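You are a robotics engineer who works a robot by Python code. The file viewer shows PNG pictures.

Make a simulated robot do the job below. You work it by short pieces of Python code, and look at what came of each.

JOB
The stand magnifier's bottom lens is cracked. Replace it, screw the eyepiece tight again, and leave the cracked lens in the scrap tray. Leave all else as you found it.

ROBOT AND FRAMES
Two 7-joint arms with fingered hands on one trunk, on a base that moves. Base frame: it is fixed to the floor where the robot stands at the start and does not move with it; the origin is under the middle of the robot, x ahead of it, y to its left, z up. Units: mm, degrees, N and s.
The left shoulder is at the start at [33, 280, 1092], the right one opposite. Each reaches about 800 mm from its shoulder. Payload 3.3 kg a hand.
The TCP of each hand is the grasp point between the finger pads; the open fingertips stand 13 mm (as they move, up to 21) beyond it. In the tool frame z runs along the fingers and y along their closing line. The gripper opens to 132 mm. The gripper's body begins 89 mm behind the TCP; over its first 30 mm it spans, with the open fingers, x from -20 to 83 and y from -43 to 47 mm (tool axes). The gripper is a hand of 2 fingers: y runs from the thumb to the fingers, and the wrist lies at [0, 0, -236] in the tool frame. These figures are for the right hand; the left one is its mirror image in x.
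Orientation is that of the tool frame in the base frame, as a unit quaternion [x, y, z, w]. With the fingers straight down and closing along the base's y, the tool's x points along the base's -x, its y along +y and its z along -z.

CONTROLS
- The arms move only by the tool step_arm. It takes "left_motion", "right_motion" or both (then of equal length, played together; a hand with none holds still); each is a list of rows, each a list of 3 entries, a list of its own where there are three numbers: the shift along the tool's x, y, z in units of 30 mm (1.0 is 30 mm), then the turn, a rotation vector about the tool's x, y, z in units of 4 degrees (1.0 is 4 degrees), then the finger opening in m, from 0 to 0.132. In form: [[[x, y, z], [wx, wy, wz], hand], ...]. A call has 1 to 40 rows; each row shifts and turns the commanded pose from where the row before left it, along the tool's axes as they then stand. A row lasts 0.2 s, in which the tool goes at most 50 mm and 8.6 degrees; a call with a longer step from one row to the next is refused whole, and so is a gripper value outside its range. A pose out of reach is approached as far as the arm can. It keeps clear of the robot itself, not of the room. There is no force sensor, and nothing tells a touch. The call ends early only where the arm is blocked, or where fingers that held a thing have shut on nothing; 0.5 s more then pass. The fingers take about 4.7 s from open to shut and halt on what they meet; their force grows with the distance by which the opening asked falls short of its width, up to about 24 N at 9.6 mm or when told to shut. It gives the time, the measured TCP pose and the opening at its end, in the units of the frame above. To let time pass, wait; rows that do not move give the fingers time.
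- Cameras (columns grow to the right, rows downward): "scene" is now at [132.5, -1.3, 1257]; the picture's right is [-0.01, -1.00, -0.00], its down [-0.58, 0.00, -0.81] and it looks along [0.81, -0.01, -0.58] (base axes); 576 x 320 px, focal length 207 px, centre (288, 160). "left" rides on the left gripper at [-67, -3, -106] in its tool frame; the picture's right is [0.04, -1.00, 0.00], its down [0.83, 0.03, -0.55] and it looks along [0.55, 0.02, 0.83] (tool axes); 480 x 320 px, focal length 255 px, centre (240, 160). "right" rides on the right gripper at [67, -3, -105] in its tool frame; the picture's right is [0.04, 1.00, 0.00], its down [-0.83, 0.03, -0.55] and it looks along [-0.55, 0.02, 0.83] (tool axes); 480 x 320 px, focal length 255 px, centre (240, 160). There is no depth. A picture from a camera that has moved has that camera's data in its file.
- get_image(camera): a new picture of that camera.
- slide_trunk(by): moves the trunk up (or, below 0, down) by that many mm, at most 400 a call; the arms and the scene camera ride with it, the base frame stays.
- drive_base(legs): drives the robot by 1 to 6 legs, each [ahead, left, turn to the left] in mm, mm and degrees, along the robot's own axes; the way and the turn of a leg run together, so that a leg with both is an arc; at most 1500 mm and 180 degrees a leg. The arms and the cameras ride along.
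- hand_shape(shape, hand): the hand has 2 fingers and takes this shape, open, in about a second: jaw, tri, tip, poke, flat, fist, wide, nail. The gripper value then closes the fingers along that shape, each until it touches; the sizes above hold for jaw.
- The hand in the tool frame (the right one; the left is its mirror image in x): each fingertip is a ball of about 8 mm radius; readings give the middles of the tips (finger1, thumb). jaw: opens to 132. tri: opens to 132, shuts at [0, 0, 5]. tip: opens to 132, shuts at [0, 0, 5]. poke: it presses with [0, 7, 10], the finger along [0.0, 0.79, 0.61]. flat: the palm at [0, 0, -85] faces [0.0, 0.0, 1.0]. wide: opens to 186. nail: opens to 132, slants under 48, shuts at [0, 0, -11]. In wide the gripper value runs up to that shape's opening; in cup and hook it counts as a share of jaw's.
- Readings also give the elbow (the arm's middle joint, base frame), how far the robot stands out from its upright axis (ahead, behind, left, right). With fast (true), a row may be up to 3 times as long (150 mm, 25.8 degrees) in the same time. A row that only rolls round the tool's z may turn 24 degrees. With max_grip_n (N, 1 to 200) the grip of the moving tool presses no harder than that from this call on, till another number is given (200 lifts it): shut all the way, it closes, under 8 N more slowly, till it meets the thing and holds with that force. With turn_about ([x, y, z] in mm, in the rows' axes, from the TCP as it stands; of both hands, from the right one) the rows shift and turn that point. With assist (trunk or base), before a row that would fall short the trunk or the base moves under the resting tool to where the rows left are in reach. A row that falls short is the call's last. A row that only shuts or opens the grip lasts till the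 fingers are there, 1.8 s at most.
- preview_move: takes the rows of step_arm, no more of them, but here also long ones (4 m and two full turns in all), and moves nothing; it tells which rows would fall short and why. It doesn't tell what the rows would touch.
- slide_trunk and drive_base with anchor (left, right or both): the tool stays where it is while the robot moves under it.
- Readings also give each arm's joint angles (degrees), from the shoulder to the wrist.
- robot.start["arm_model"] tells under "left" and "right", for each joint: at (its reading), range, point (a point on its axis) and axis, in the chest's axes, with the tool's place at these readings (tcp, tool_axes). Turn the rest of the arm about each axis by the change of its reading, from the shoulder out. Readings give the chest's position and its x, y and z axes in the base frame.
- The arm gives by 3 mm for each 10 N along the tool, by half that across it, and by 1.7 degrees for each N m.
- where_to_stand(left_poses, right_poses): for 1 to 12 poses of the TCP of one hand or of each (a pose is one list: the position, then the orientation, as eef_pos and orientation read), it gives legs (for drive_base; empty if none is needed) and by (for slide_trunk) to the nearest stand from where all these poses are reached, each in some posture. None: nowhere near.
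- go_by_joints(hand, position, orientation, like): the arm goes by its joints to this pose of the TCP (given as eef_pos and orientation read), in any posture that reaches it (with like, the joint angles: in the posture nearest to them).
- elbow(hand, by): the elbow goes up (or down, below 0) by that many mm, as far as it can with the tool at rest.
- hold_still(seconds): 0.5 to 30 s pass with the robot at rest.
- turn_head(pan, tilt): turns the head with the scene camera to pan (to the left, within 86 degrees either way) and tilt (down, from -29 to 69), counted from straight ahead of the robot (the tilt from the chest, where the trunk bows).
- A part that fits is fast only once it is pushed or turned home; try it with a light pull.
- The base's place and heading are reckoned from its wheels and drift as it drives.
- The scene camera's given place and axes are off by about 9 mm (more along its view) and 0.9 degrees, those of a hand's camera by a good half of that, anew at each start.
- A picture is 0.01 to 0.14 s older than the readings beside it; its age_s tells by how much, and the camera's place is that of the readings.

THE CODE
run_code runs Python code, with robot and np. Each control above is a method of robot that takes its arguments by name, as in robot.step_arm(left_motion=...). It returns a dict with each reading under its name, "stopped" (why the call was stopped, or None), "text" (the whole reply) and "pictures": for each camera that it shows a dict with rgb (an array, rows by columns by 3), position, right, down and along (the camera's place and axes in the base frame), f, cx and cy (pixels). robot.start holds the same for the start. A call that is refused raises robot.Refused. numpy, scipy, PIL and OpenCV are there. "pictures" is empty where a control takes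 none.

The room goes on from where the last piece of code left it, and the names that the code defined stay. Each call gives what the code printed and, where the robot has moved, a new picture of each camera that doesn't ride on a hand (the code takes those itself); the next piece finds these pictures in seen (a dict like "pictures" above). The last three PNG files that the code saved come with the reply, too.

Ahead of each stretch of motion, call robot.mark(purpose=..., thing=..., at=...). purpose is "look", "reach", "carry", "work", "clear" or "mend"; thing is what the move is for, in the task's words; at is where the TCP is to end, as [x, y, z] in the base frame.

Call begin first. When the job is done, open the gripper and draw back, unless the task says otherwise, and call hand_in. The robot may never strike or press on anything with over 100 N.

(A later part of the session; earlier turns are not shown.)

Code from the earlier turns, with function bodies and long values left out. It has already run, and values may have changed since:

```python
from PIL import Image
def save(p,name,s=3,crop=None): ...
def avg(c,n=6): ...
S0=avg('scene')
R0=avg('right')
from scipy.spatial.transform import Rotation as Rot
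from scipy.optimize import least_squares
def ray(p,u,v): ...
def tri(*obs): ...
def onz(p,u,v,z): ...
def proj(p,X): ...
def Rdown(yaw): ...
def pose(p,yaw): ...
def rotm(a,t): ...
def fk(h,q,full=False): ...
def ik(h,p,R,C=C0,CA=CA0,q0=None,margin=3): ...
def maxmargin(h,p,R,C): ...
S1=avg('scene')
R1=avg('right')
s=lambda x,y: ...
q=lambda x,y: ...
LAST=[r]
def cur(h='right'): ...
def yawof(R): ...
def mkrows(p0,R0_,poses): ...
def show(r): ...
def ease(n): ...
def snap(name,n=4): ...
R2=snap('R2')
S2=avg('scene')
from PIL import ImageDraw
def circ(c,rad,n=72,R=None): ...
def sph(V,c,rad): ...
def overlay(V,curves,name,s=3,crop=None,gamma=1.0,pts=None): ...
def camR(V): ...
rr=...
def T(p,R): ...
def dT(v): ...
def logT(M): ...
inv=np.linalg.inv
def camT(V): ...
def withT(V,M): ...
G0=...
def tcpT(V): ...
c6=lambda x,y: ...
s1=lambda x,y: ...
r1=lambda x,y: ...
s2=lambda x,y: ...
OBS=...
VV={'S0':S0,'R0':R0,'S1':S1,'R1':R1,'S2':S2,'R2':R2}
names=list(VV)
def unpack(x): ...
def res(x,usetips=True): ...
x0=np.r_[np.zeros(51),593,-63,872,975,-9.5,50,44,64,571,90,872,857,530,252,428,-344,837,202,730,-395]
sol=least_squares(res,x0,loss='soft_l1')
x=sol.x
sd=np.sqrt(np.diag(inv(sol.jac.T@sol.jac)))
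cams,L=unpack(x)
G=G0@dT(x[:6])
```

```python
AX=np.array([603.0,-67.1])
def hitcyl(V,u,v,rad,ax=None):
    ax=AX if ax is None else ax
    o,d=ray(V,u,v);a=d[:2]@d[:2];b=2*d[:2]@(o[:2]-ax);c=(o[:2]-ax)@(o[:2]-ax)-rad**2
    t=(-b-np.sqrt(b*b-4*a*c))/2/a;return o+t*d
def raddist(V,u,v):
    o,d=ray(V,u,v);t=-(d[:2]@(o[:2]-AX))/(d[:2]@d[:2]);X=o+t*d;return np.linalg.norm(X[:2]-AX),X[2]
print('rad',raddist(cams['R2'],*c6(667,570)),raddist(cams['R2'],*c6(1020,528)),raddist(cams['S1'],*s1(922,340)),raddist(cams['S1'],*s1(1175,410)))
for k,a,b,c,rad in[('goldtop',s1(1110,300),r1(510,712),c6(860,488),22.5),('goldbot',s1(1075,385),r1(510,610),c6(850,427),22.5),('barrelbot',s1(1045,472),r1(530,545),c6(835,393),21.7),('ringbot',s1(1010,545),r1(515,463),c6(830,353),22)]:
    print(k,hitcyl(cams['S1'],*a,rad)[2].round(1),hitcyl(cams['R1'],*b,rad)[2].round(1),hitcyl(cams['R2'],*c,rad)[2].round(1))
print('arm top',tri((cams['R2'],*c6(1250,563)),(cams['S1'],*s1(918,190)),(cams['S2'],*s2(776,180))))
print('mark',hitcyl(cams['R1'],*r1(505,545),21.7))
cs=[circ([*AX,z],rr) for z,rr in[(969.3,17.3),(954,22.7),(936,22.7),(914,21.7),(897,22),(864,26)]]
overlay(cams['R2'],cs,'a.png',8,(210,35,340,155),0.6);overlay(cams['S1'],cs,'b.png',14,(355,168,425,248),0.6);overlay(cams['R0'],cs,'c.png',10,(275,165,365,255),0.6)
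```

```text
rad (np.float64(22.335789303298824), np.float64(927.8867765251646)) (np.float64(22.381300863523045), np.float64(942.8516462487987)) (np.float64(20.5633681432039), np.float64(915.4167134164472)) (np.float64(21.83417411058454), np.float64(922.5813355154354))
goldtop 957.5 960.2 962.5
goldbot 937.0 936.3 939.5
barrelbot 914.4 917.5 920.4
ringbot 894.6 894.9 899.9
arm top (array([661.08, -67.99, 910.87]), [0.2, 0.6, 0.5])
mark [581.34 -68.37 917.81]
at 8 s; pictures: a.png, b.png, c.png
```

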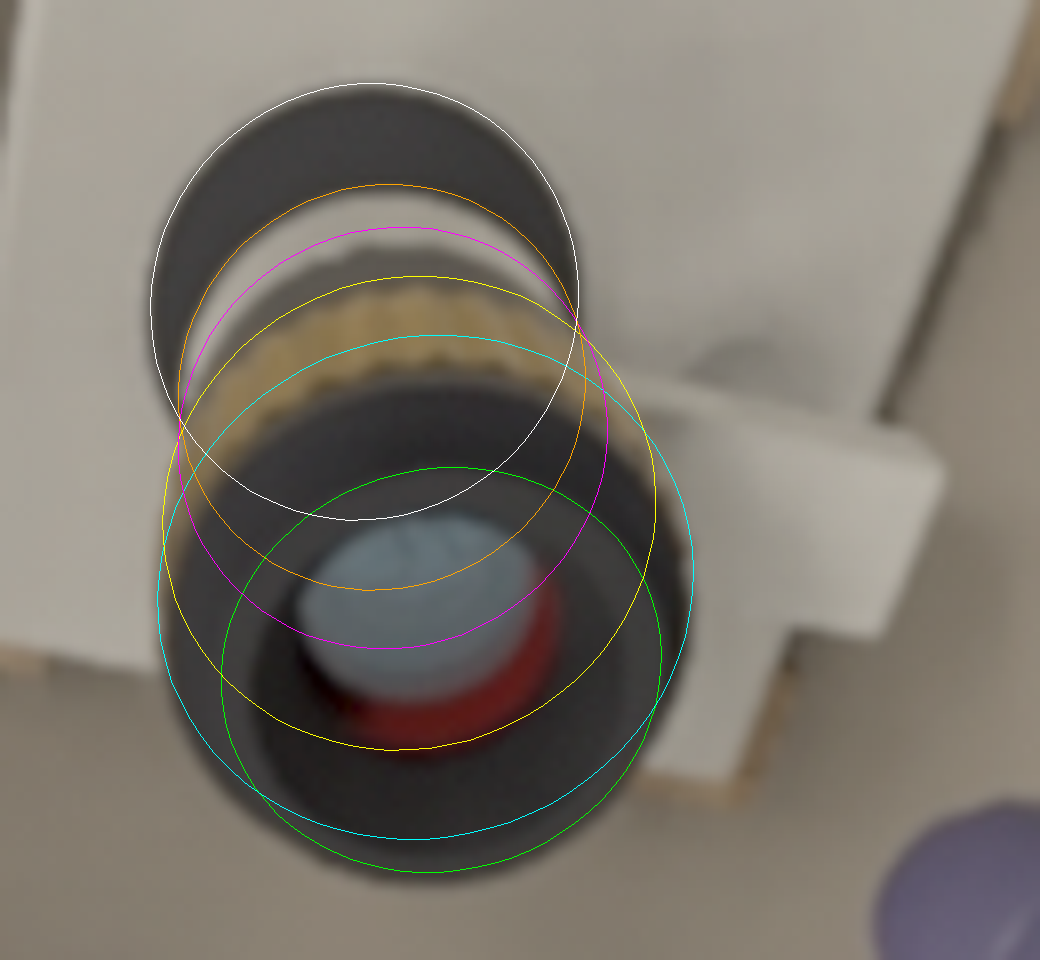

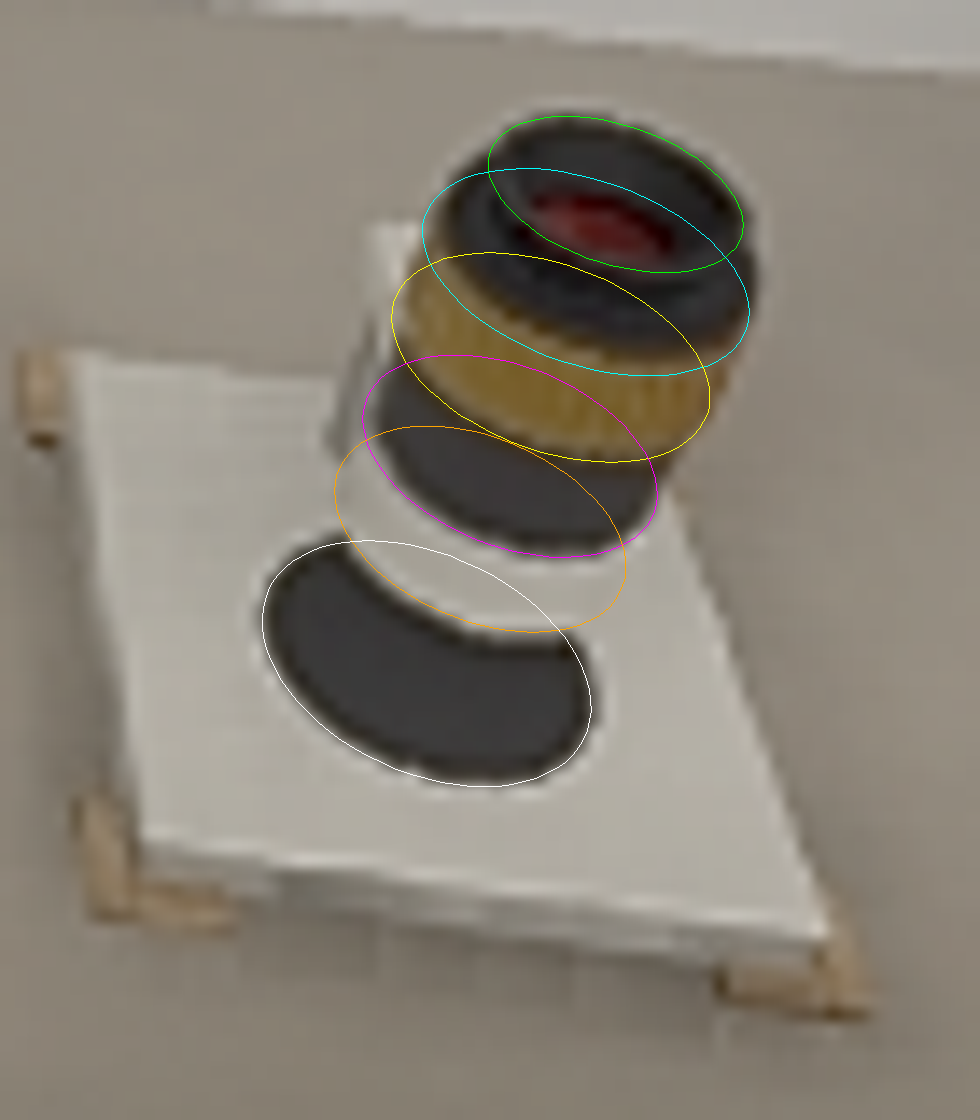

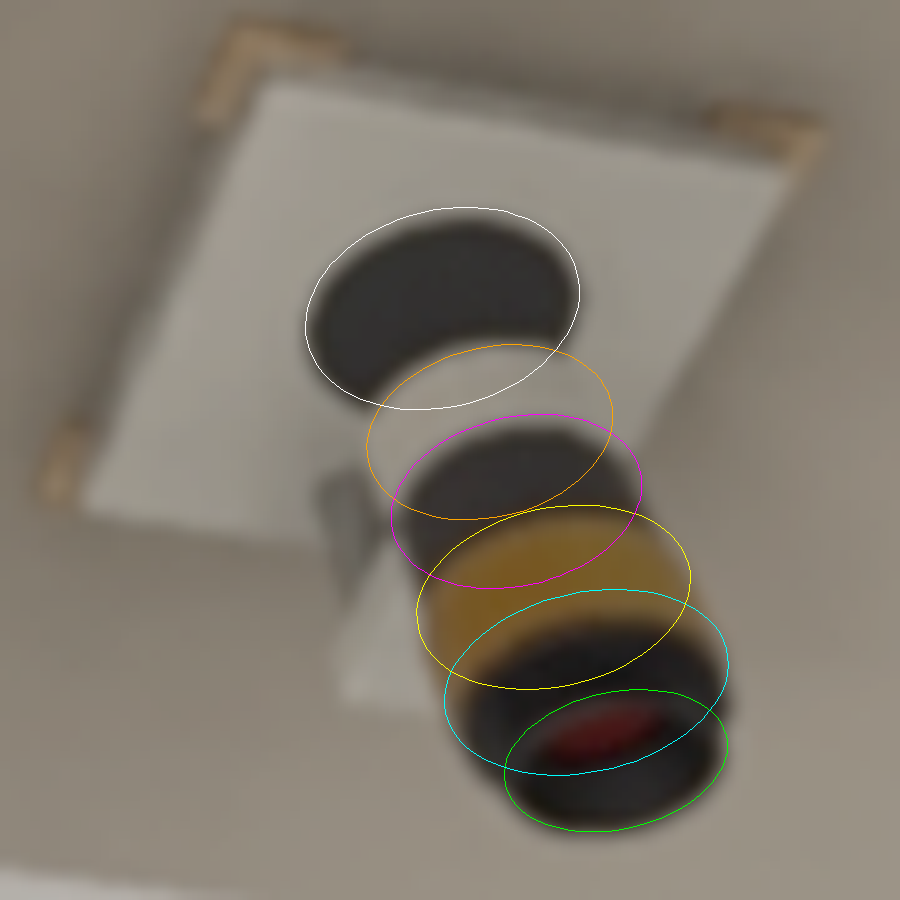

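```python
M=tcpT(R2);CMD={'p':M[:3,3].copy(),'R':Rot.from_matrix(M[:3,:3]),'g':72.,'yaw':-90.}
print(CMD['p'])
LOG=[]
def run(poses,name=None,**kw):
    # poses: (p,yaw,g) or (p,Rotation,g)
    P_=[(np.array(p,float),(Rdown(y) if np.isscalar(y) else y),g) for p,y,g in poses]
    r=robot.step_arm(right_motion=mkrows(CMD['p'],CMD['R'],P_),**kw);LAST.append(r)
    CMD.update(p=P_[-1][0],R=P_[-1][1],g=P_[-1][2])
    if np.isscalar(poses[-1][1]): CMD['yaw']=float(poses[-1][1])
    show(r)
    extra=[l for l in r['text'].split('\n') if not l.startswith(('time','left_','right_','trunk','robot x','stands','chest','head'))]
    if extra: print(extra)
    V=snap(name or 'v%d'%len(LAST));V['cmd']=T(CMD['p'],CMD['R']);M=tcpT(V)
    print('  est',M[:3,3],'meas-cmd',M[:3,3]-CMD['p'],np.degrees((Rot.from_matrix(M[:3,:3])*CMD['R'].inv()).as_rotvec()))
    return V
def line(p1,n,yaw=None,g=None,p0=None,yaw0=None,g0=None,lin=False):
    p0=CMD['p'] if p0 is None else np.array(p0,float);y0=CMD['yaw'] if yaw0 is None else yaw0;g0=CMD['g'] if g0 is None else g0
    yaw=y0 if yaw is None else yaw;g=g0 if g is None else g
    return [(p0+(np.array(p1)-p0)*s_,y0+(yaw-y0)*s_,g0+(g-g0)*s_) for s_ in (np.arange(1,n+1)/n if lin else ease(n))]
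def wc(V): return withT(V,tcpT(V)@G)
def tc(V): return withT(V,G)
robot.mark(purpose='reach',thing='eyepiece',at=[603,-67,951])
p0=CMD['p'];poses=[]
for i,s_ in enumerate(ease(8)):
    k=min(1,s_*2.2);poses.append(([p0[0]+(603-p0[0])*k,p0[1]+(-67.1-p0[1])*k,p0[2]+(951-p0[2])*s_],-90.,72-12*s_))
R3=run(poses,'R3')
overlay(wc(R3),[circ([*AX,z],rr) for z,rr in[(969.3,17.3),(957,22),(936,22),(913,21),(864,25.5)]],'a.png',5,(110,0,390,240),0.6)
```

```text
[ 592.35  -63.84 1013.45]
t 9.8 stop None p [603.4 -65.8 949.2] yaw -90.0 ztilt [-0.57 -0.24] w 60.0 tips [[-0.5, 37.6, 5.0], [0.0, -38.8, 5.1]] q [121.1, 17.2, -125.6, 82.1, -68.4, 31.1, 152.2] chest [154.4, 162.2, 1173.0]
["right joints allow a turn about the tool's z of: [20.0, -330.0]"]
  est [603.29 -65.82 949.33] meas-cmd [ 0.29  1.28 -1.67] [-0.32  0.49  0.01]
at 10 s; pictures: scene, a.png
```

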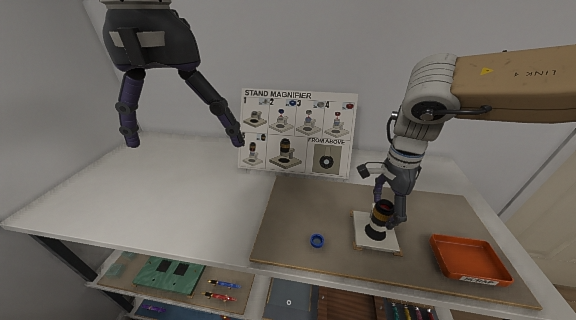

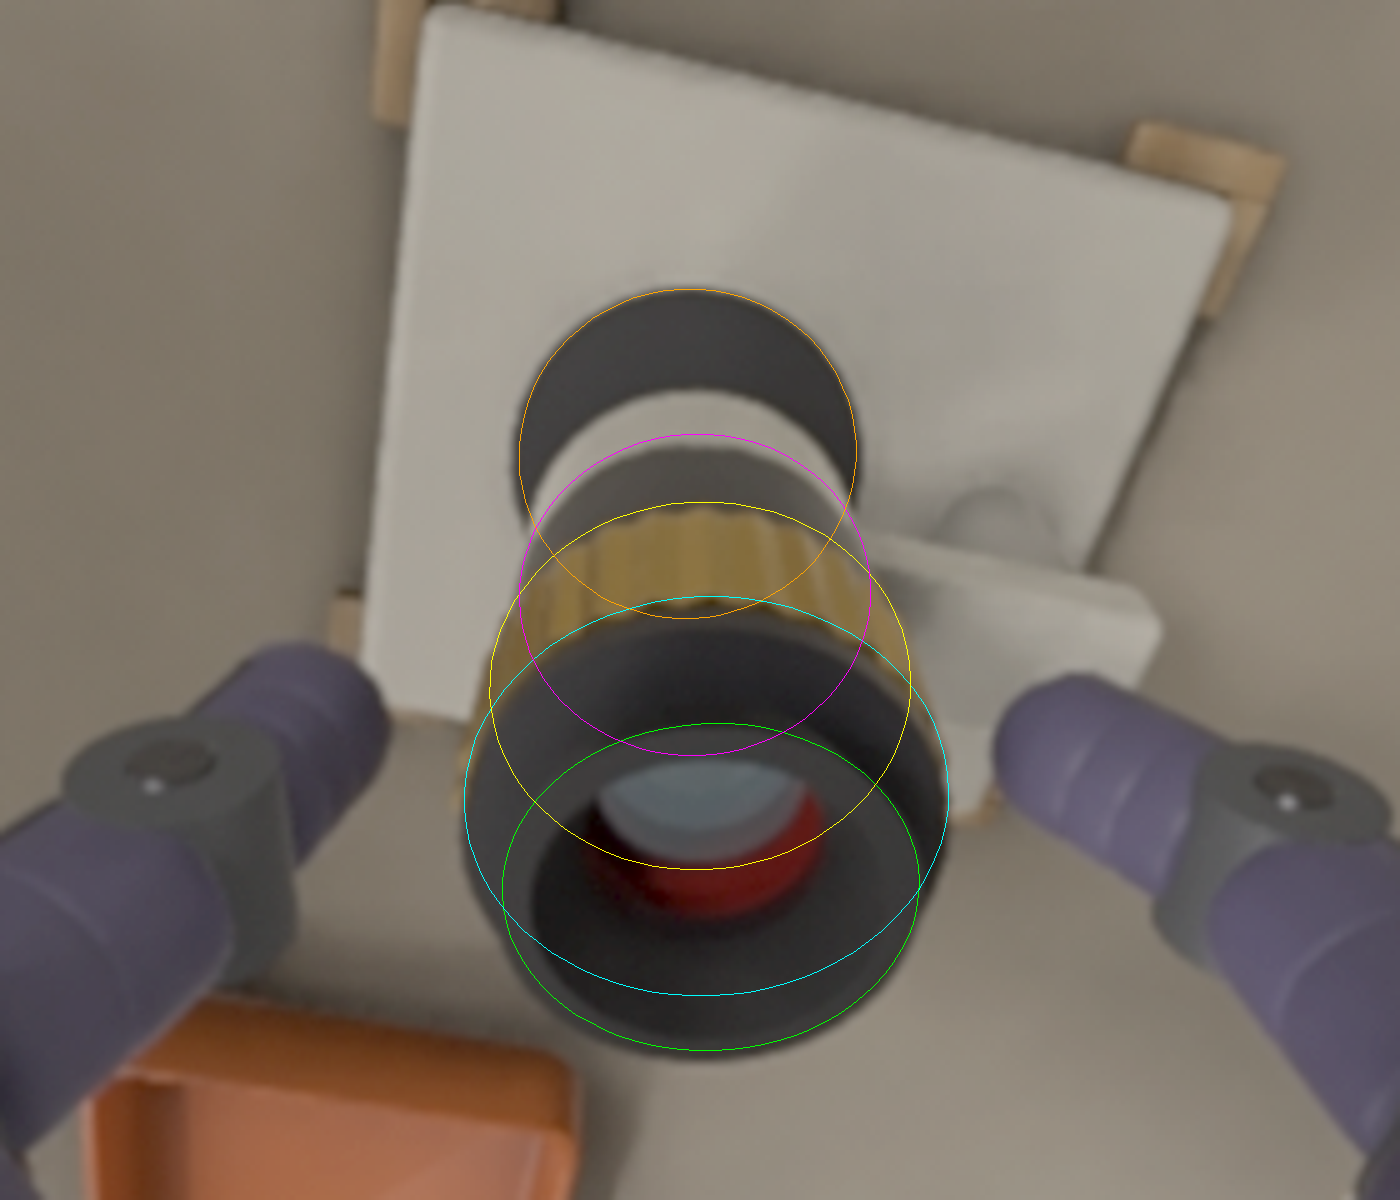

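```python
from scipy.ndimage import map_coordinates,gaussian_filter1d
def lum(a): return a.astype(float).mean(2)
def edges(V,X,Xout,w=3,pol=0,chan=lum,thr=3):
    I=chan(V['rgb']);uv=proj(V,X);tg=np.gradient(uv,axis=0);tg/=np.linalg.norm(tg,axis=1)[:,None];n=np.stack([tg[:,1],-tg[:,0]],1)
    n*=np.sign(np.sum((proj(V,Xout)-uv)*n,1))[:,None];ts=np.arange(-w-1,w+1.01,0.1);out=[]
    for a,b,c in zip(uv,n,tg):
        if not(3<a[0]<I.shape[1]-3 and 3<a[1]<I.shape[0]-3): continue
        pr=np.mean([map_coordinates(I,[(a[1]+k*c[1]+ts*b[1])-.5,(a[0]+k*c[0]+ts*b[0])-.5],order=1,mode='nearest') for k in(-1,0,1)],0)
        g=gaussian_filter1d(pr,6,order=1)*10;g=np.abs(g) if pol==0 else g*pol;i=10+np.argmax(g[10:-10])
        if g[i]>thr and 10<i<len(ts)-11: out.append(a+ts[i]*b)
    return np.array(out).reshape(-1,2)
def arc(V,c,rad,a0,a1,step=6):
    # angles counted from the direction toward the camera
    b=np.arctan2(*(V['position'][:2]-np.array(c[:2]))[::-1]);a=b+np.radians(np.arange(a0,a1+.1,step));d=np.stack([np.cos(a),np.sin(a),0*a],1)
    return np.array(c)+rad*d,np.array(c)+(rad+1)*d
def backz(V,uv,z):
    d=V['along']+np.outer((uv[:,0]-V['cx'])/V['f'],V['right'])+np.outer((uv[:,1]-V['cy'])/V['f'],V['down']);t=(z-V['position'][2])/d[:,2]
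    return V['position']+d*t[:,None],V['f']/t
def cres(V,uv,c,rad):
    X,k=backz(V,uv,c[2]);return (np.linalg.norm(X[:,:2]-np.array(c[:2]),axis=1)-rad)*k
c5=lambda x,y:(110+x/5,y/5)
VV['R3']=R3;OBS['R3']={'FL':c5(425,3),'BL':c5(1238,203)};OBS['R2'].pop('disc');OBS['R2'].pop('top')
OBS['R3']['arm']=c5(1166,625);OBS['R2']['arm']=c6(1251,561);OBS['S1']['arm']=s1(918,190);OBS['S2']['arm']=s2(776,180)
CIR={'disc':[864,25.5],'ringbot':[893,21.],'top':[969.5,17.8],'bbot':[914,20.5]}
EO={}
def getE(V,spec):
    out={}
    for k,(a0,a1,pol) in spec.items():
        z,rad=CIR[k];e=edges(V,*arc(V,[*AX,z],rad,a0,a1),pol=pol,w=3.5)
        if len(e)>4: out[k]=e
    return out
spec={'disc':(-100,100,1),'ringbot':(-60,60,-1),'top':(135,225,1),'bbot':(-50,50,1)}
EO['R2']=getE(cams['R2'],spec);EO['R3']=getE(wc(R3),spec);EO['R1']=getE(cams['R1'],spec);EO['R0']=getE(cams['R0'],spec)
def BA(verbose=True):
    global G,AX,cams,L,MS,TT,GEO
    names=list(VV);cn=list(CIR);nv=len(names);i0=15+6*nv
    def unpack(x):
        mh,ms,od=x[:6],x[6:12],x[12:15];cams={};TT={}
        for i,n in enumerate(names):
            e=dT(x[15+6*i:21+6*i]);B=base[n]@e
            if n in('R0','S0'): B=dT([od[0],od[1],0,0,0,od[2]])@B
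            TT[n]=B;cams[n]=withT(VV[n],B@G0@dT(mh) if n[0]=='R' else B@dT(ms))
        g=x[i0:];ax,ay,zp,zt,th,w,f_,b_,nx,ny,nz,zm=g[:12]
        n_=np.array([np.cos(np.radians(th)),np.sin(np.radians(th)),0]);t_=np.array([-n_[1],n_[0],0]);c=np.array([ax,ay,zp])
        C={k:g[23+2*i:25+2*i] for i,k in enumerate(cn)}
        L={'disc':c,'top':np.array([ax,ay,zt]),'FL':c-f_*n_+w*t_,'FR':c-f_*n_-w*t_,'BL':c+b_*n_+w*t_,'BR':c+b_*n_-w*t_,'new':np.array([nx,ny,nz]),'arm':g[20:23]}
        for i,k in enumerate(['mFL','mFR','mBL','mBR']): L[k]=np.array([g[12+2*i],g[13+2*i],zm])
        return cams,L,C,TT
    base={n:(tcpT(VV[n]) if n[0]=='R' else camT(VV[n])) for n in names}
    def res(x):
        cams,L,C,_=unpack(x);o=[]
        for n in names:
            for k,uv in OBS.get(n,{}).items(): o.append((proj(cams[n],L[k])[0]-uv)/(0.8 if k in('top','disc') or k[0]=='m' else 0.5))
            for k,e in EO.get(n,{}).items(): o.append(cres(cams[n],e,[*L['disc'][:2],C[k][0]],C[k][1])/0.6)
        o+=[x[:6]/[3,3,4,.4,.4,.4],x[6:12]/[5,5,8,.6,.6,.6],x[12:15]/[4,4,.5]]
        for i in range(nv): o.append(x[15+6*i:21+6*i]/[.6,.6,.6,.1,.1,.1])
        o.append([(C['disc'][0]-L['disc'][2]-.3)/.5,(C['top'][0]-L['top'][2])/.5])
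        Gx=G0@dT(x[:6])
        for V,t,uv in TIPOBS:
            W=withT(V,Gx);o.append([(np.linalg.norm(np.cross(t-W['position'],ray(W,*u)[1]))-8)/0.6 for u in uv])
        return np.concatenate(o)
    x0=np.r_[logT(inv(G0)@G),np.zeros(9+6*nv),GEO,np.ravel([CIR[k] for k in cn])]
    sol=least_squares(res,x0,loss='soft_l1',x_scale='jac',max_nfev=25);x=sol.x;sd=np.sqrt(np.diag(np.linalg.pinv(sol.jac.T@sol.jac)))
    cams,L,C,TT=unpack(x);G=G0@dT(x[:6]);MS=dT(x[6:12]);AX=L['disc'][:2].copy();GEO=x[i0:i0+23].copy()
    for k in cn: CIR[k]=list(C[k])
    print('cost',round(sol.cost,1),len(sol.fun),'mh',x[:6],sd[:6],'G',G[:3,3]);print(x[i0:i0+12],sd[i0:i0+12]);print({k:np.round(v,2).tolist() for k,v in CIR.items()},'arm',L['arm'])
    for n in names:
        if n[0]=='R' and 'cmd' in VV[n]: print(n,'tcp',TT[n][:3,3],'-cmd',TT[n][:3,3]-VV[n]['cmd'][:3,3],'tilt',np.degrees(TT[n][:2,2]))
GEO=np.r_[x[51:71],661,-68,911]
TIPOBS=[(R2,np.array([0,43.3,4.8]),[c6(1196,900)]),(R2,np.array([0,-43.9,4.8]),[c6(343,865)]),(R3,np.array([0,37.7,5]),[c5(994,752)]),(R3,np.array([0,-38.5,5]),[c5(390,725)])]
BA()
overlay(cams['R3'],[circ([*AX,z],rr) for z,rr in CIR.values()]+[sph(cams['R3'],(TT['R3']@np.r_[t,1])[:3],8) for t in R3['tips']],'a.png',5,(110,0,390,240),0.6,np.vstack(list(EO['R3'].values())))
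```

```text
cost 29.7 519 mh [-4.53 -0.13  2.06 -0.53 -0.01  0.11] [0.55 1.54 1.15 0.15 0.18 0.27] G [  65.29   -7.48 -103.41]
[603.22 -66.84 865.68 970.49  -9.74  51.11  45.13  64.52 579.47  88.59 868.46 851.34] [0.52 0.76 2.23 1.93 0.34 0.29 0.33 0.53 1.61 1.37 3.02 2.55]
{'disc': [867.68, 26.06], 'ringbot': [896.08, 20.67], 'top': [970.55, 17.7], 'bbot': [916.12, 20.64]} arm [660.5  -67.06 912.93]
R3 tcp [603.19 -65.88 949.42] -cmd [ 0.19  1.22 -1.58] tilt [-0.49 -0.3 ]
at 10 s; pictures: a.png
```

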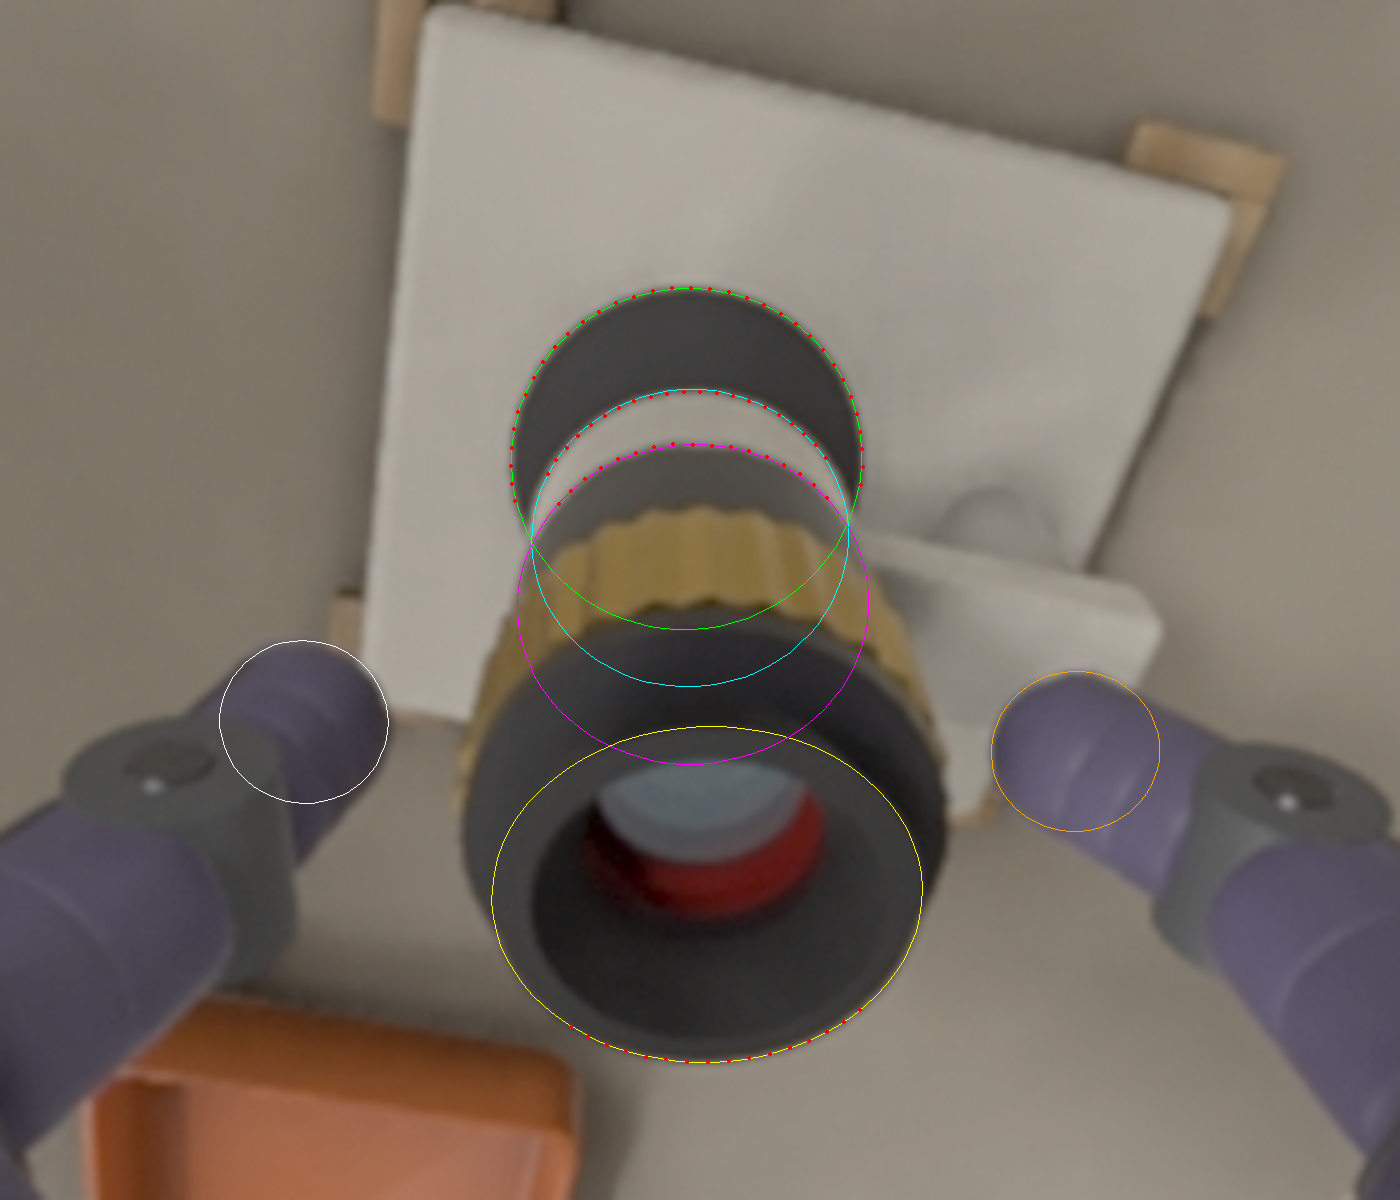

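```python
CMD['p']=TT['R3'][:3,3].copy();CMD['R']=Rot.from_rotvec(np.radians([-0.27,0.38,0]))*CMD['R']
robot.mark(purpose='reach',thing='eyepiece',at=[603.2,-66.8,952])
R4=run([([603.2,-66.8,952],-90.,54),([603.2,-66.8,952],-90.,30)],'R4',max_grip_n=20)
overlay(wc(R4),[circ([*AX,z],rr) for z,rr in CIR.values()],'a.png',5,(110,0,390,240),0.6)
```

```text
t 11.0 stop None p [603.3 -66.4 951.4] yaw -90.0 ztilt [0.08 0.24] w 43.0 tips [[0.0, 26.8, 4.9], [-0.3, -28.4, 3.6]] q [121.4, 18.4, -125.0, 83.4, -68.2, 30.4, 152.7] chest [154.8, 162.1, 1173.0]
["right joints allow a turn about the tool's z of: [20.0, -330.0]"]
  est [603.33 -65.94 951.27] meas-cmd [ 0.13  0.86 -0.73] [ 0.23 -0.08  0.05]
at 11 s; pictures: scene, a.png
```

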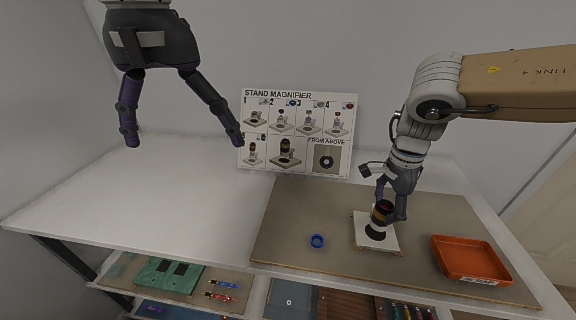

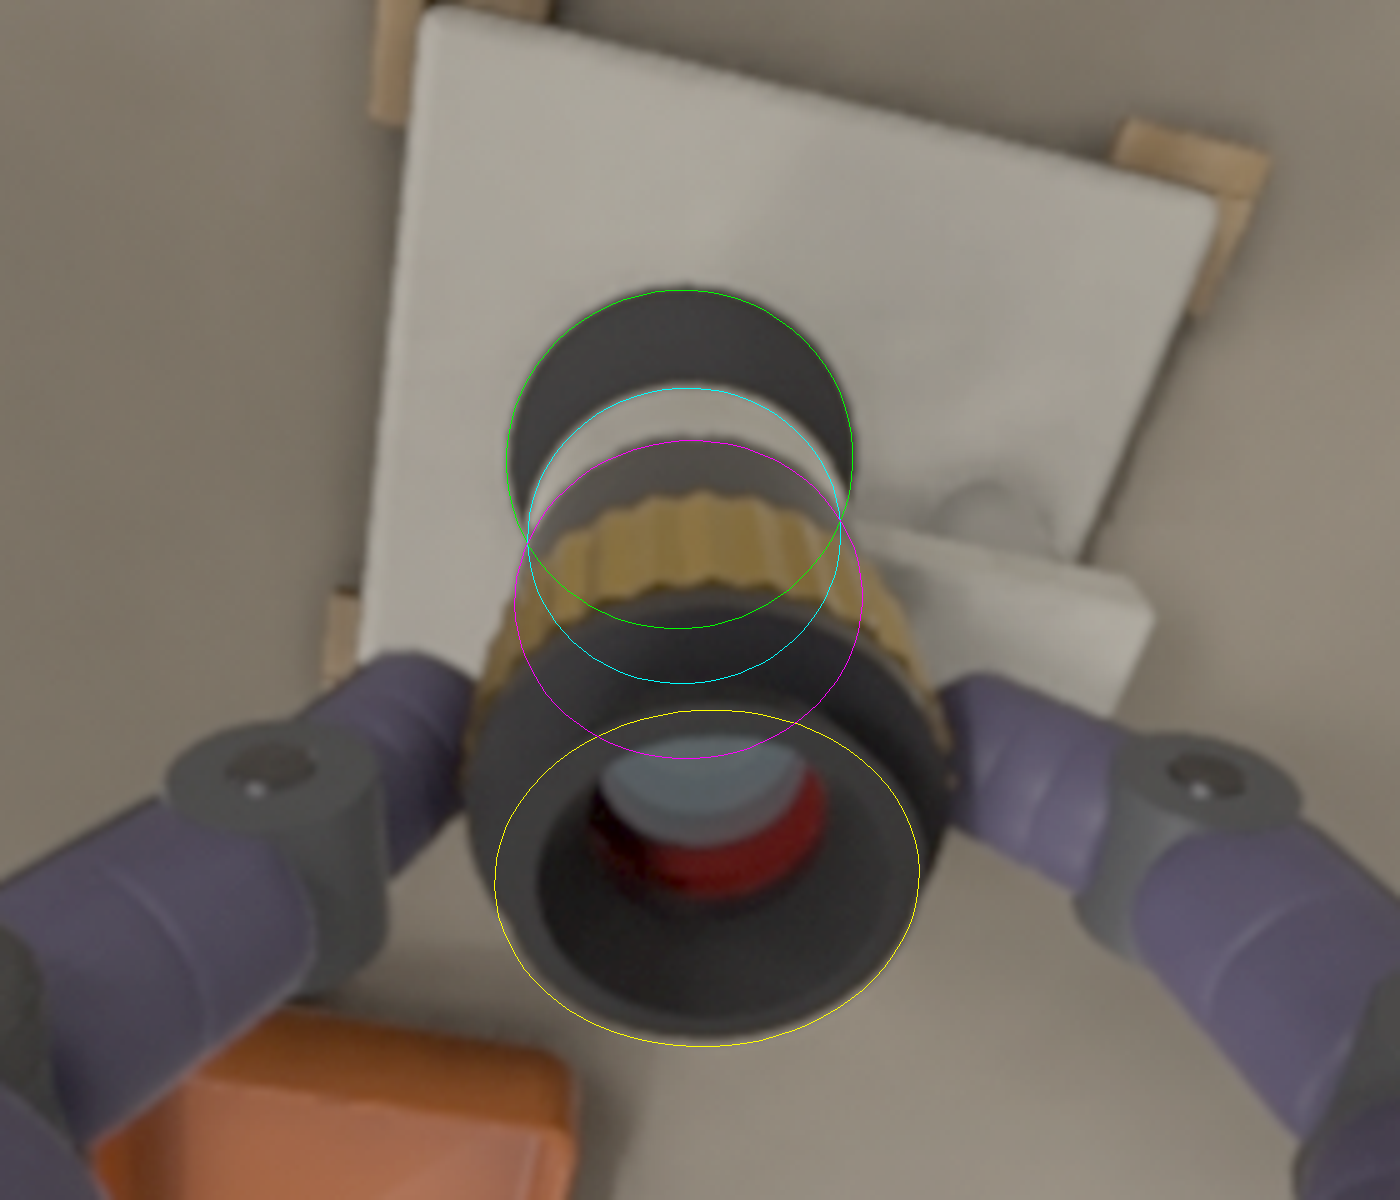

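```python
robot.mark(purpose='work',thing='eyepiece (unscrew)',at=[603.2,-66.8,955])
R5=run(line([603.2,-66.8,952.7],9,yaw=0.),'R5')
overlay(wc(R5),[circ([*AX,z],rr) for z,rr in CIR.values()],'a.png',5,(110,0,390,240),0.6)
```

```text
t 13.2 stop None p [603.2 -66.5 951.5] yaw -0.1 ztilt [0.   0.23] w 42.2 tips [[0.1, 28.1, 4.0], [-0.3, -28.4, 3.6]] q [123.2, 17.4, -128.4, 84.1, -64.7, 32.3, 64.3] chest [153.4, 162.9, 1173.1]
["right joints allow a turn about the tool's z of: [110.0, -240.0]"]
  est [602.88 -66.04 951.89] meas-cmd [-0.32  0.76 -0.81] [ 0.21  0.01 -0.03]
at 13 s; pictures: scene, a.png
```

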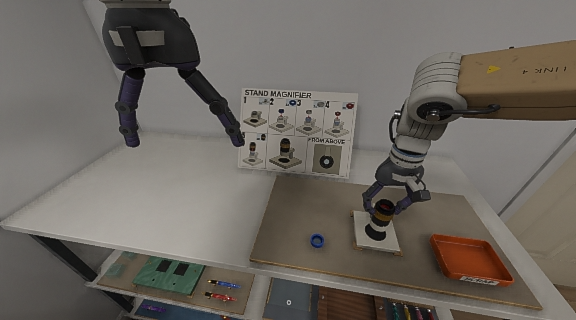

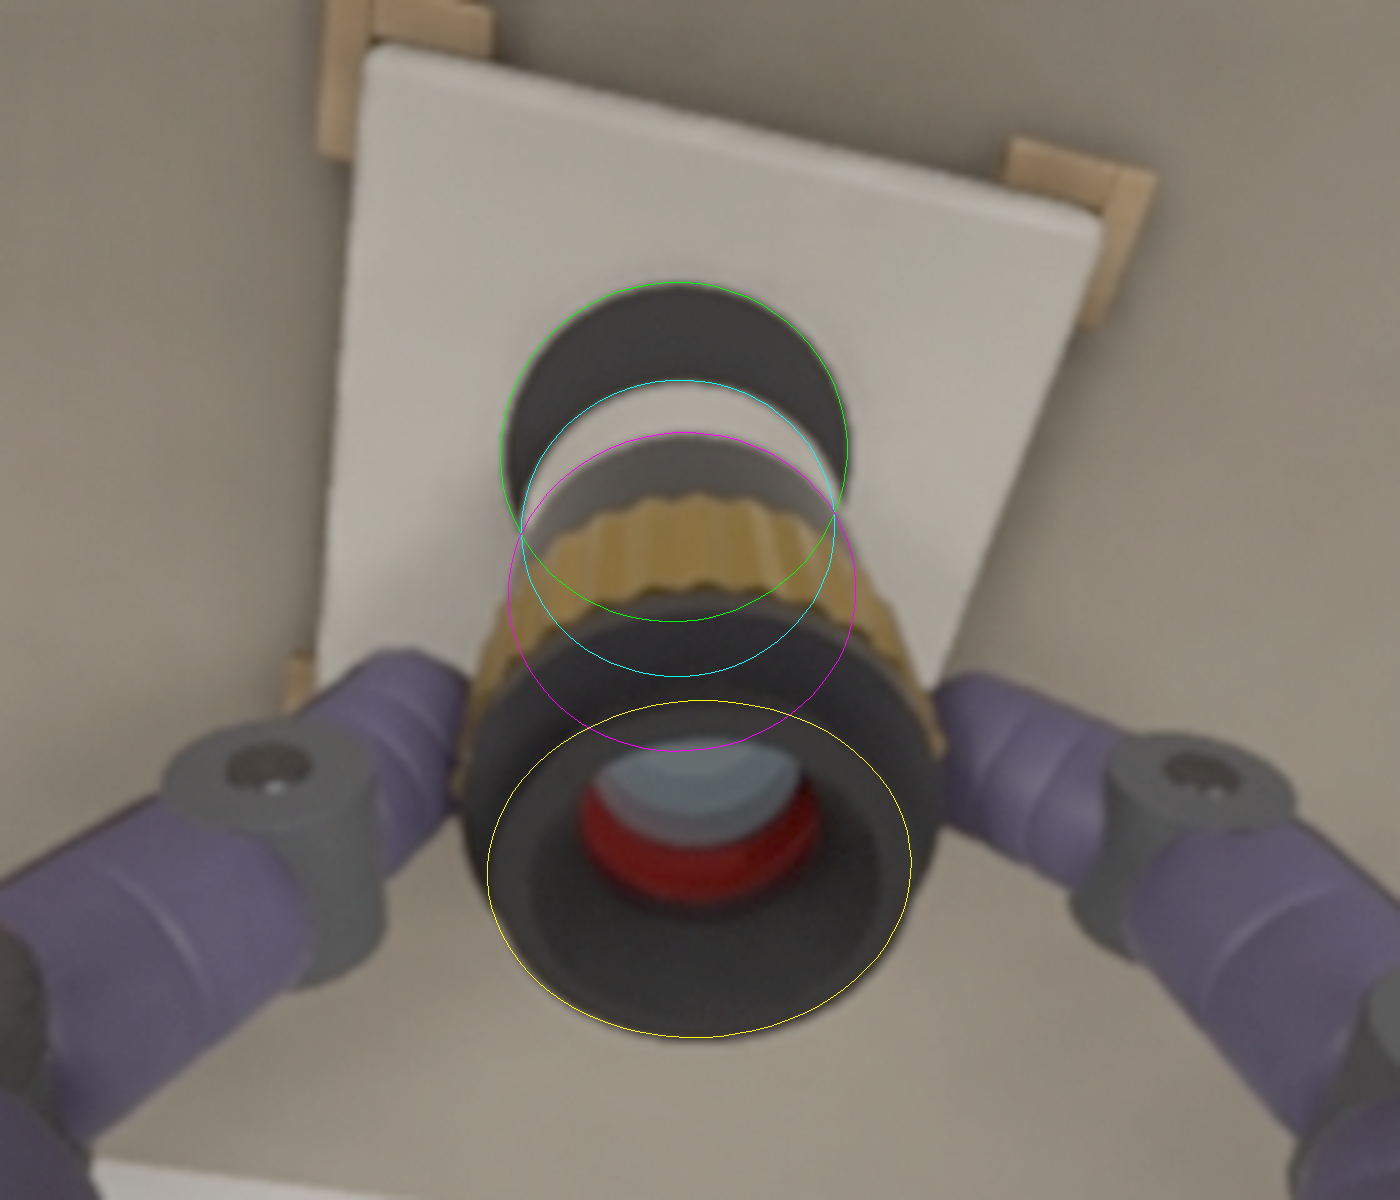

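```python
R6=run(line([603.2,-66.8,954.6],16,yaw=225.),'R6')
overlay(wc(R6),[circ([*AX,z],rr) for z,rr in CIR.values()],'a.png',5,(110,0,390,240),0.6)
S3=avg('scene',8)
def side(ims,name):
    W=sum(i.width for i in ims);o=Image.new('RGB',(W,max(i.height for i in ims)));x=0
    for i in ims:o.paste(i,(x,0));x+=i.width
    o.save(name)
def cr(V,crop,s,gamma=0.7):
    im=Image.fromarray((255*(V['rgb']/255.)**gamma).astype(np.uint8)).crop(crop);return im.resize((im.width*s,im.height*s),Image.BICUBIC)
side([cr(S2,(348,190,408,260),12),cr(S3,(348,190,408,260),12)],'b.png')
```

```text
t 16.7 stop None p [602.3 -66.4 952.4] yaw -134.8 ztilt [-0.11 -0.04] w 41.5 tips [[-0.4, 28.1, 5.0], [-0.3, -28.4, 3.6]] q [126.6, 15.3, -134.7, 85.8, -58.0, 35.3, -157.5] chest [155.3, 162.4, 1172.9]
["right joints allow a turn about the tool's z of: [340.0, -20.0]"]
  est [602.67 -66.36 953.  ] meas-cmd [-0.53  0.44 -1.6 ] [-0.05  0.15  0.26]
at 17 s; pictures: scene, a.png, b.png
```

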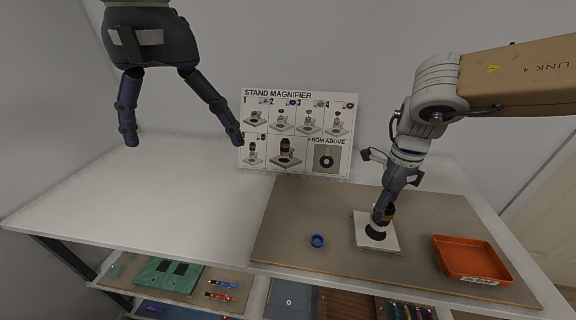

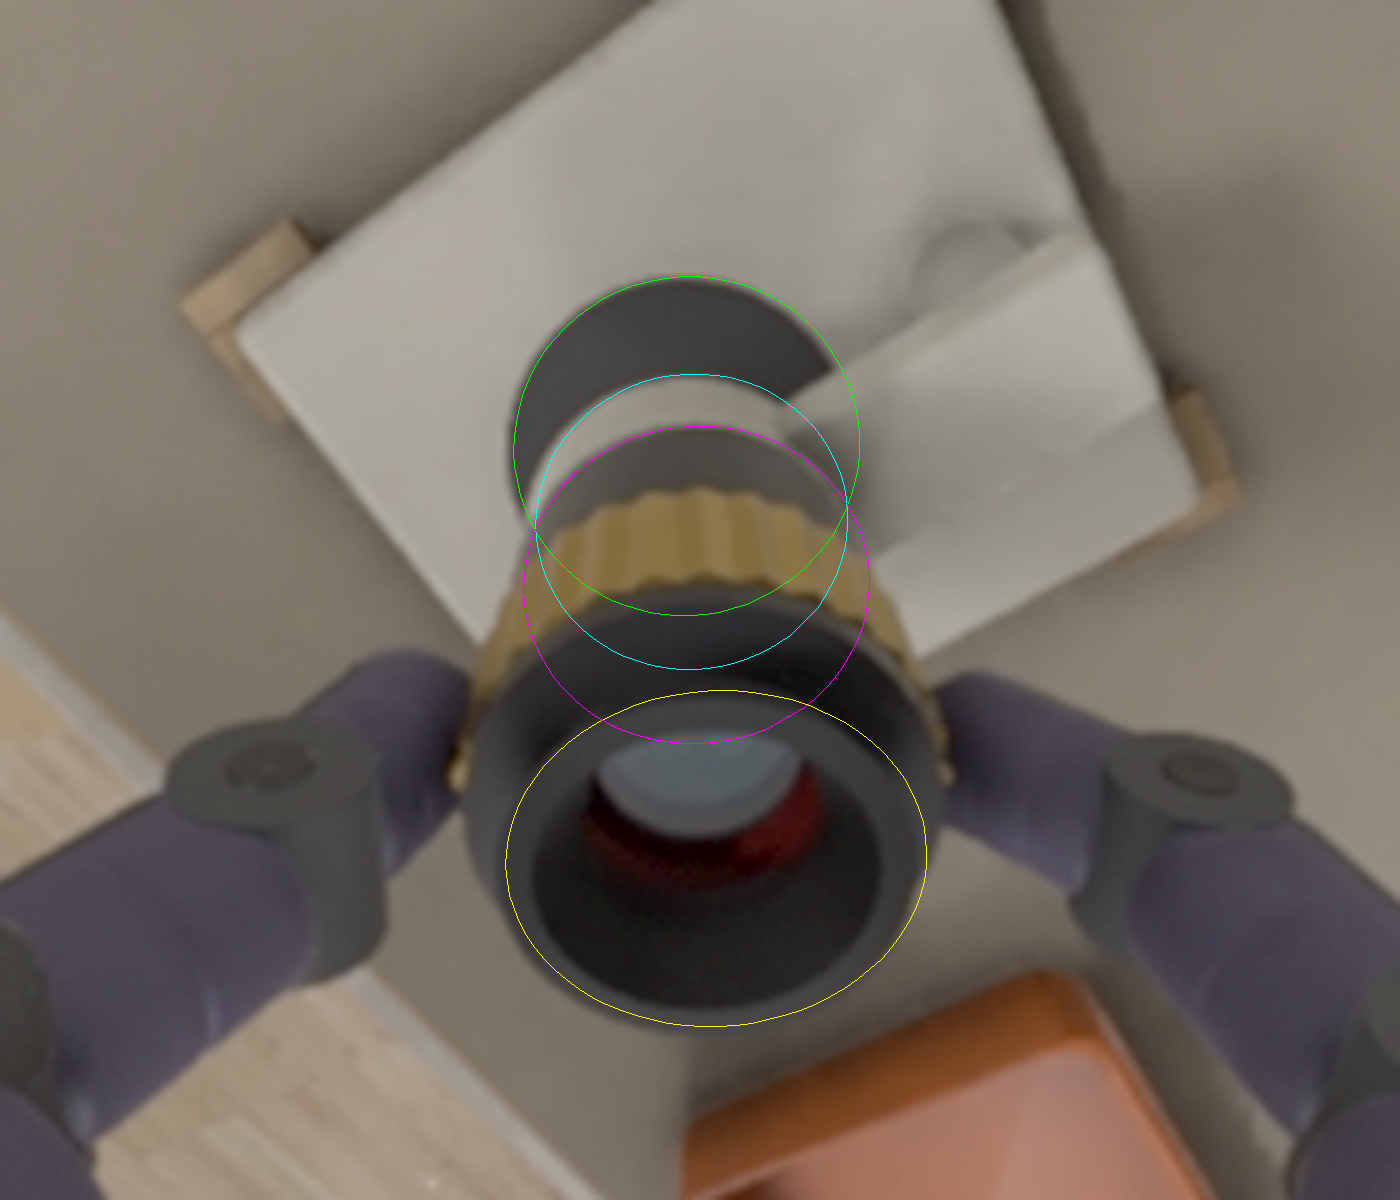

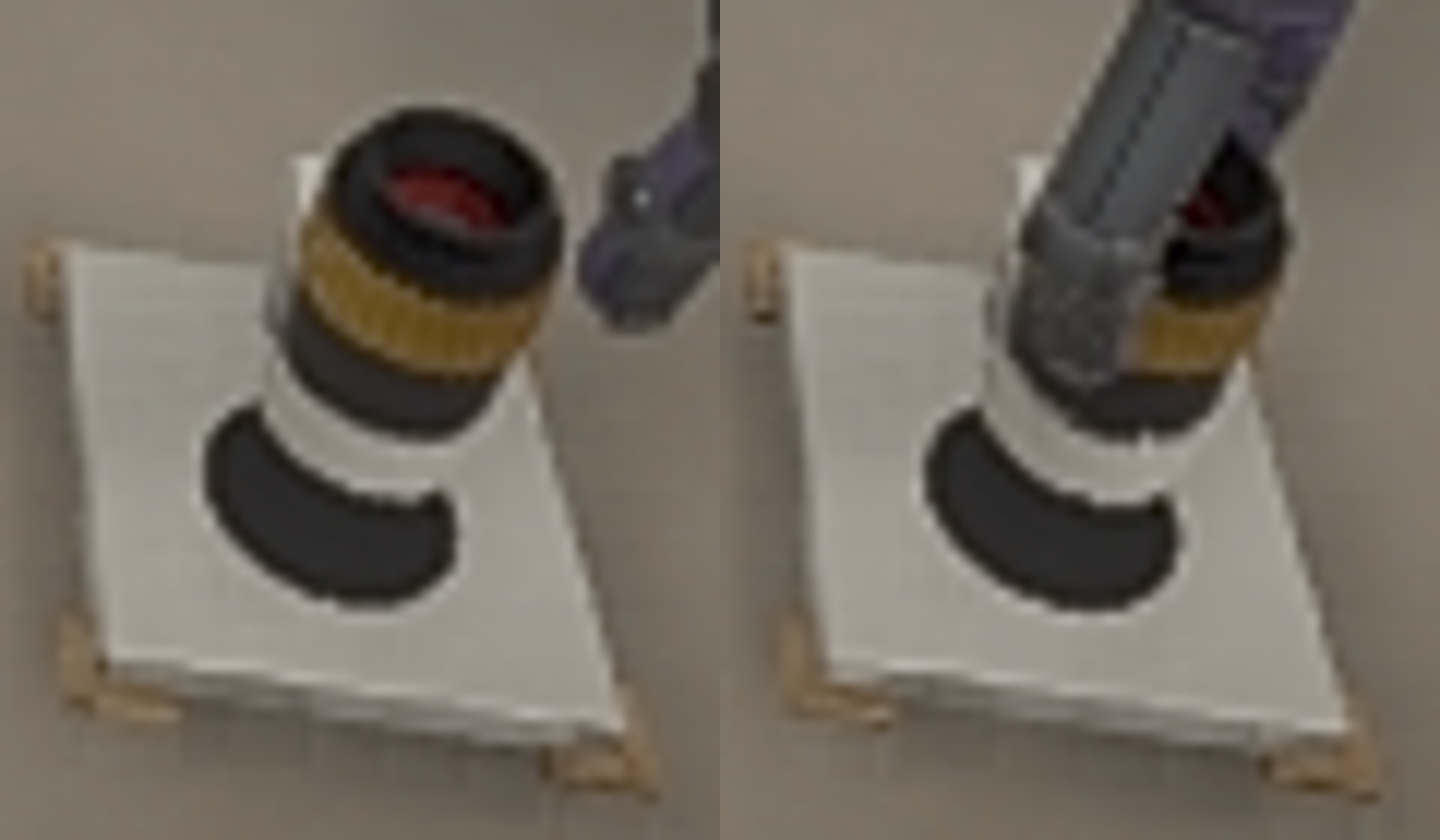

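```python
R7=run(line([603.2,-66.8,958.1],3),'R7')
S4=avg('scene',8)
side([cr(R6,(130,0,370,230),3),cr(R7,(130,0,370,230),3)],'a.png')
side([cr(S3,(348,190,408,260),12),cr(S4,(348,190,408,260),12)],'b.png')
def anag(A,B,name,s=4,crop=(110,0,390,240)):
    a=lum(A['rgb']);b=lum(B['rgb']);b=b*a.mean()/b.mean()
    cr({'rgb':np.clip(np.stack([a,b,b],2),0,255)},crop,s,0.6).save(name)
anag(R6,R7,'c.png',5)
```

```text
t 17.5 stop None p [601.5 -67.4 954.5] yaw -134.7 ztilt [-0.06 -0.15] w 40.9 tips [[-0.4, 28.1, 5.0], [-0.3, -28.4, 3.6]] q [126.8, 15.4, -134.6, 86.2, -58.1, 35.4, -157.4] chest [156.4, 162.5, 1171.6]
["right joints allow a turn about the tool's z of: [340.0, -20.0]"]
  est [601.64 -67.5  954.19] meas-cmd [-1.56 -0.7  -3.91] [-0.13  0.09  0.3 ]
at 18 s; pictures: scene, a.png, b.png, c.png
```

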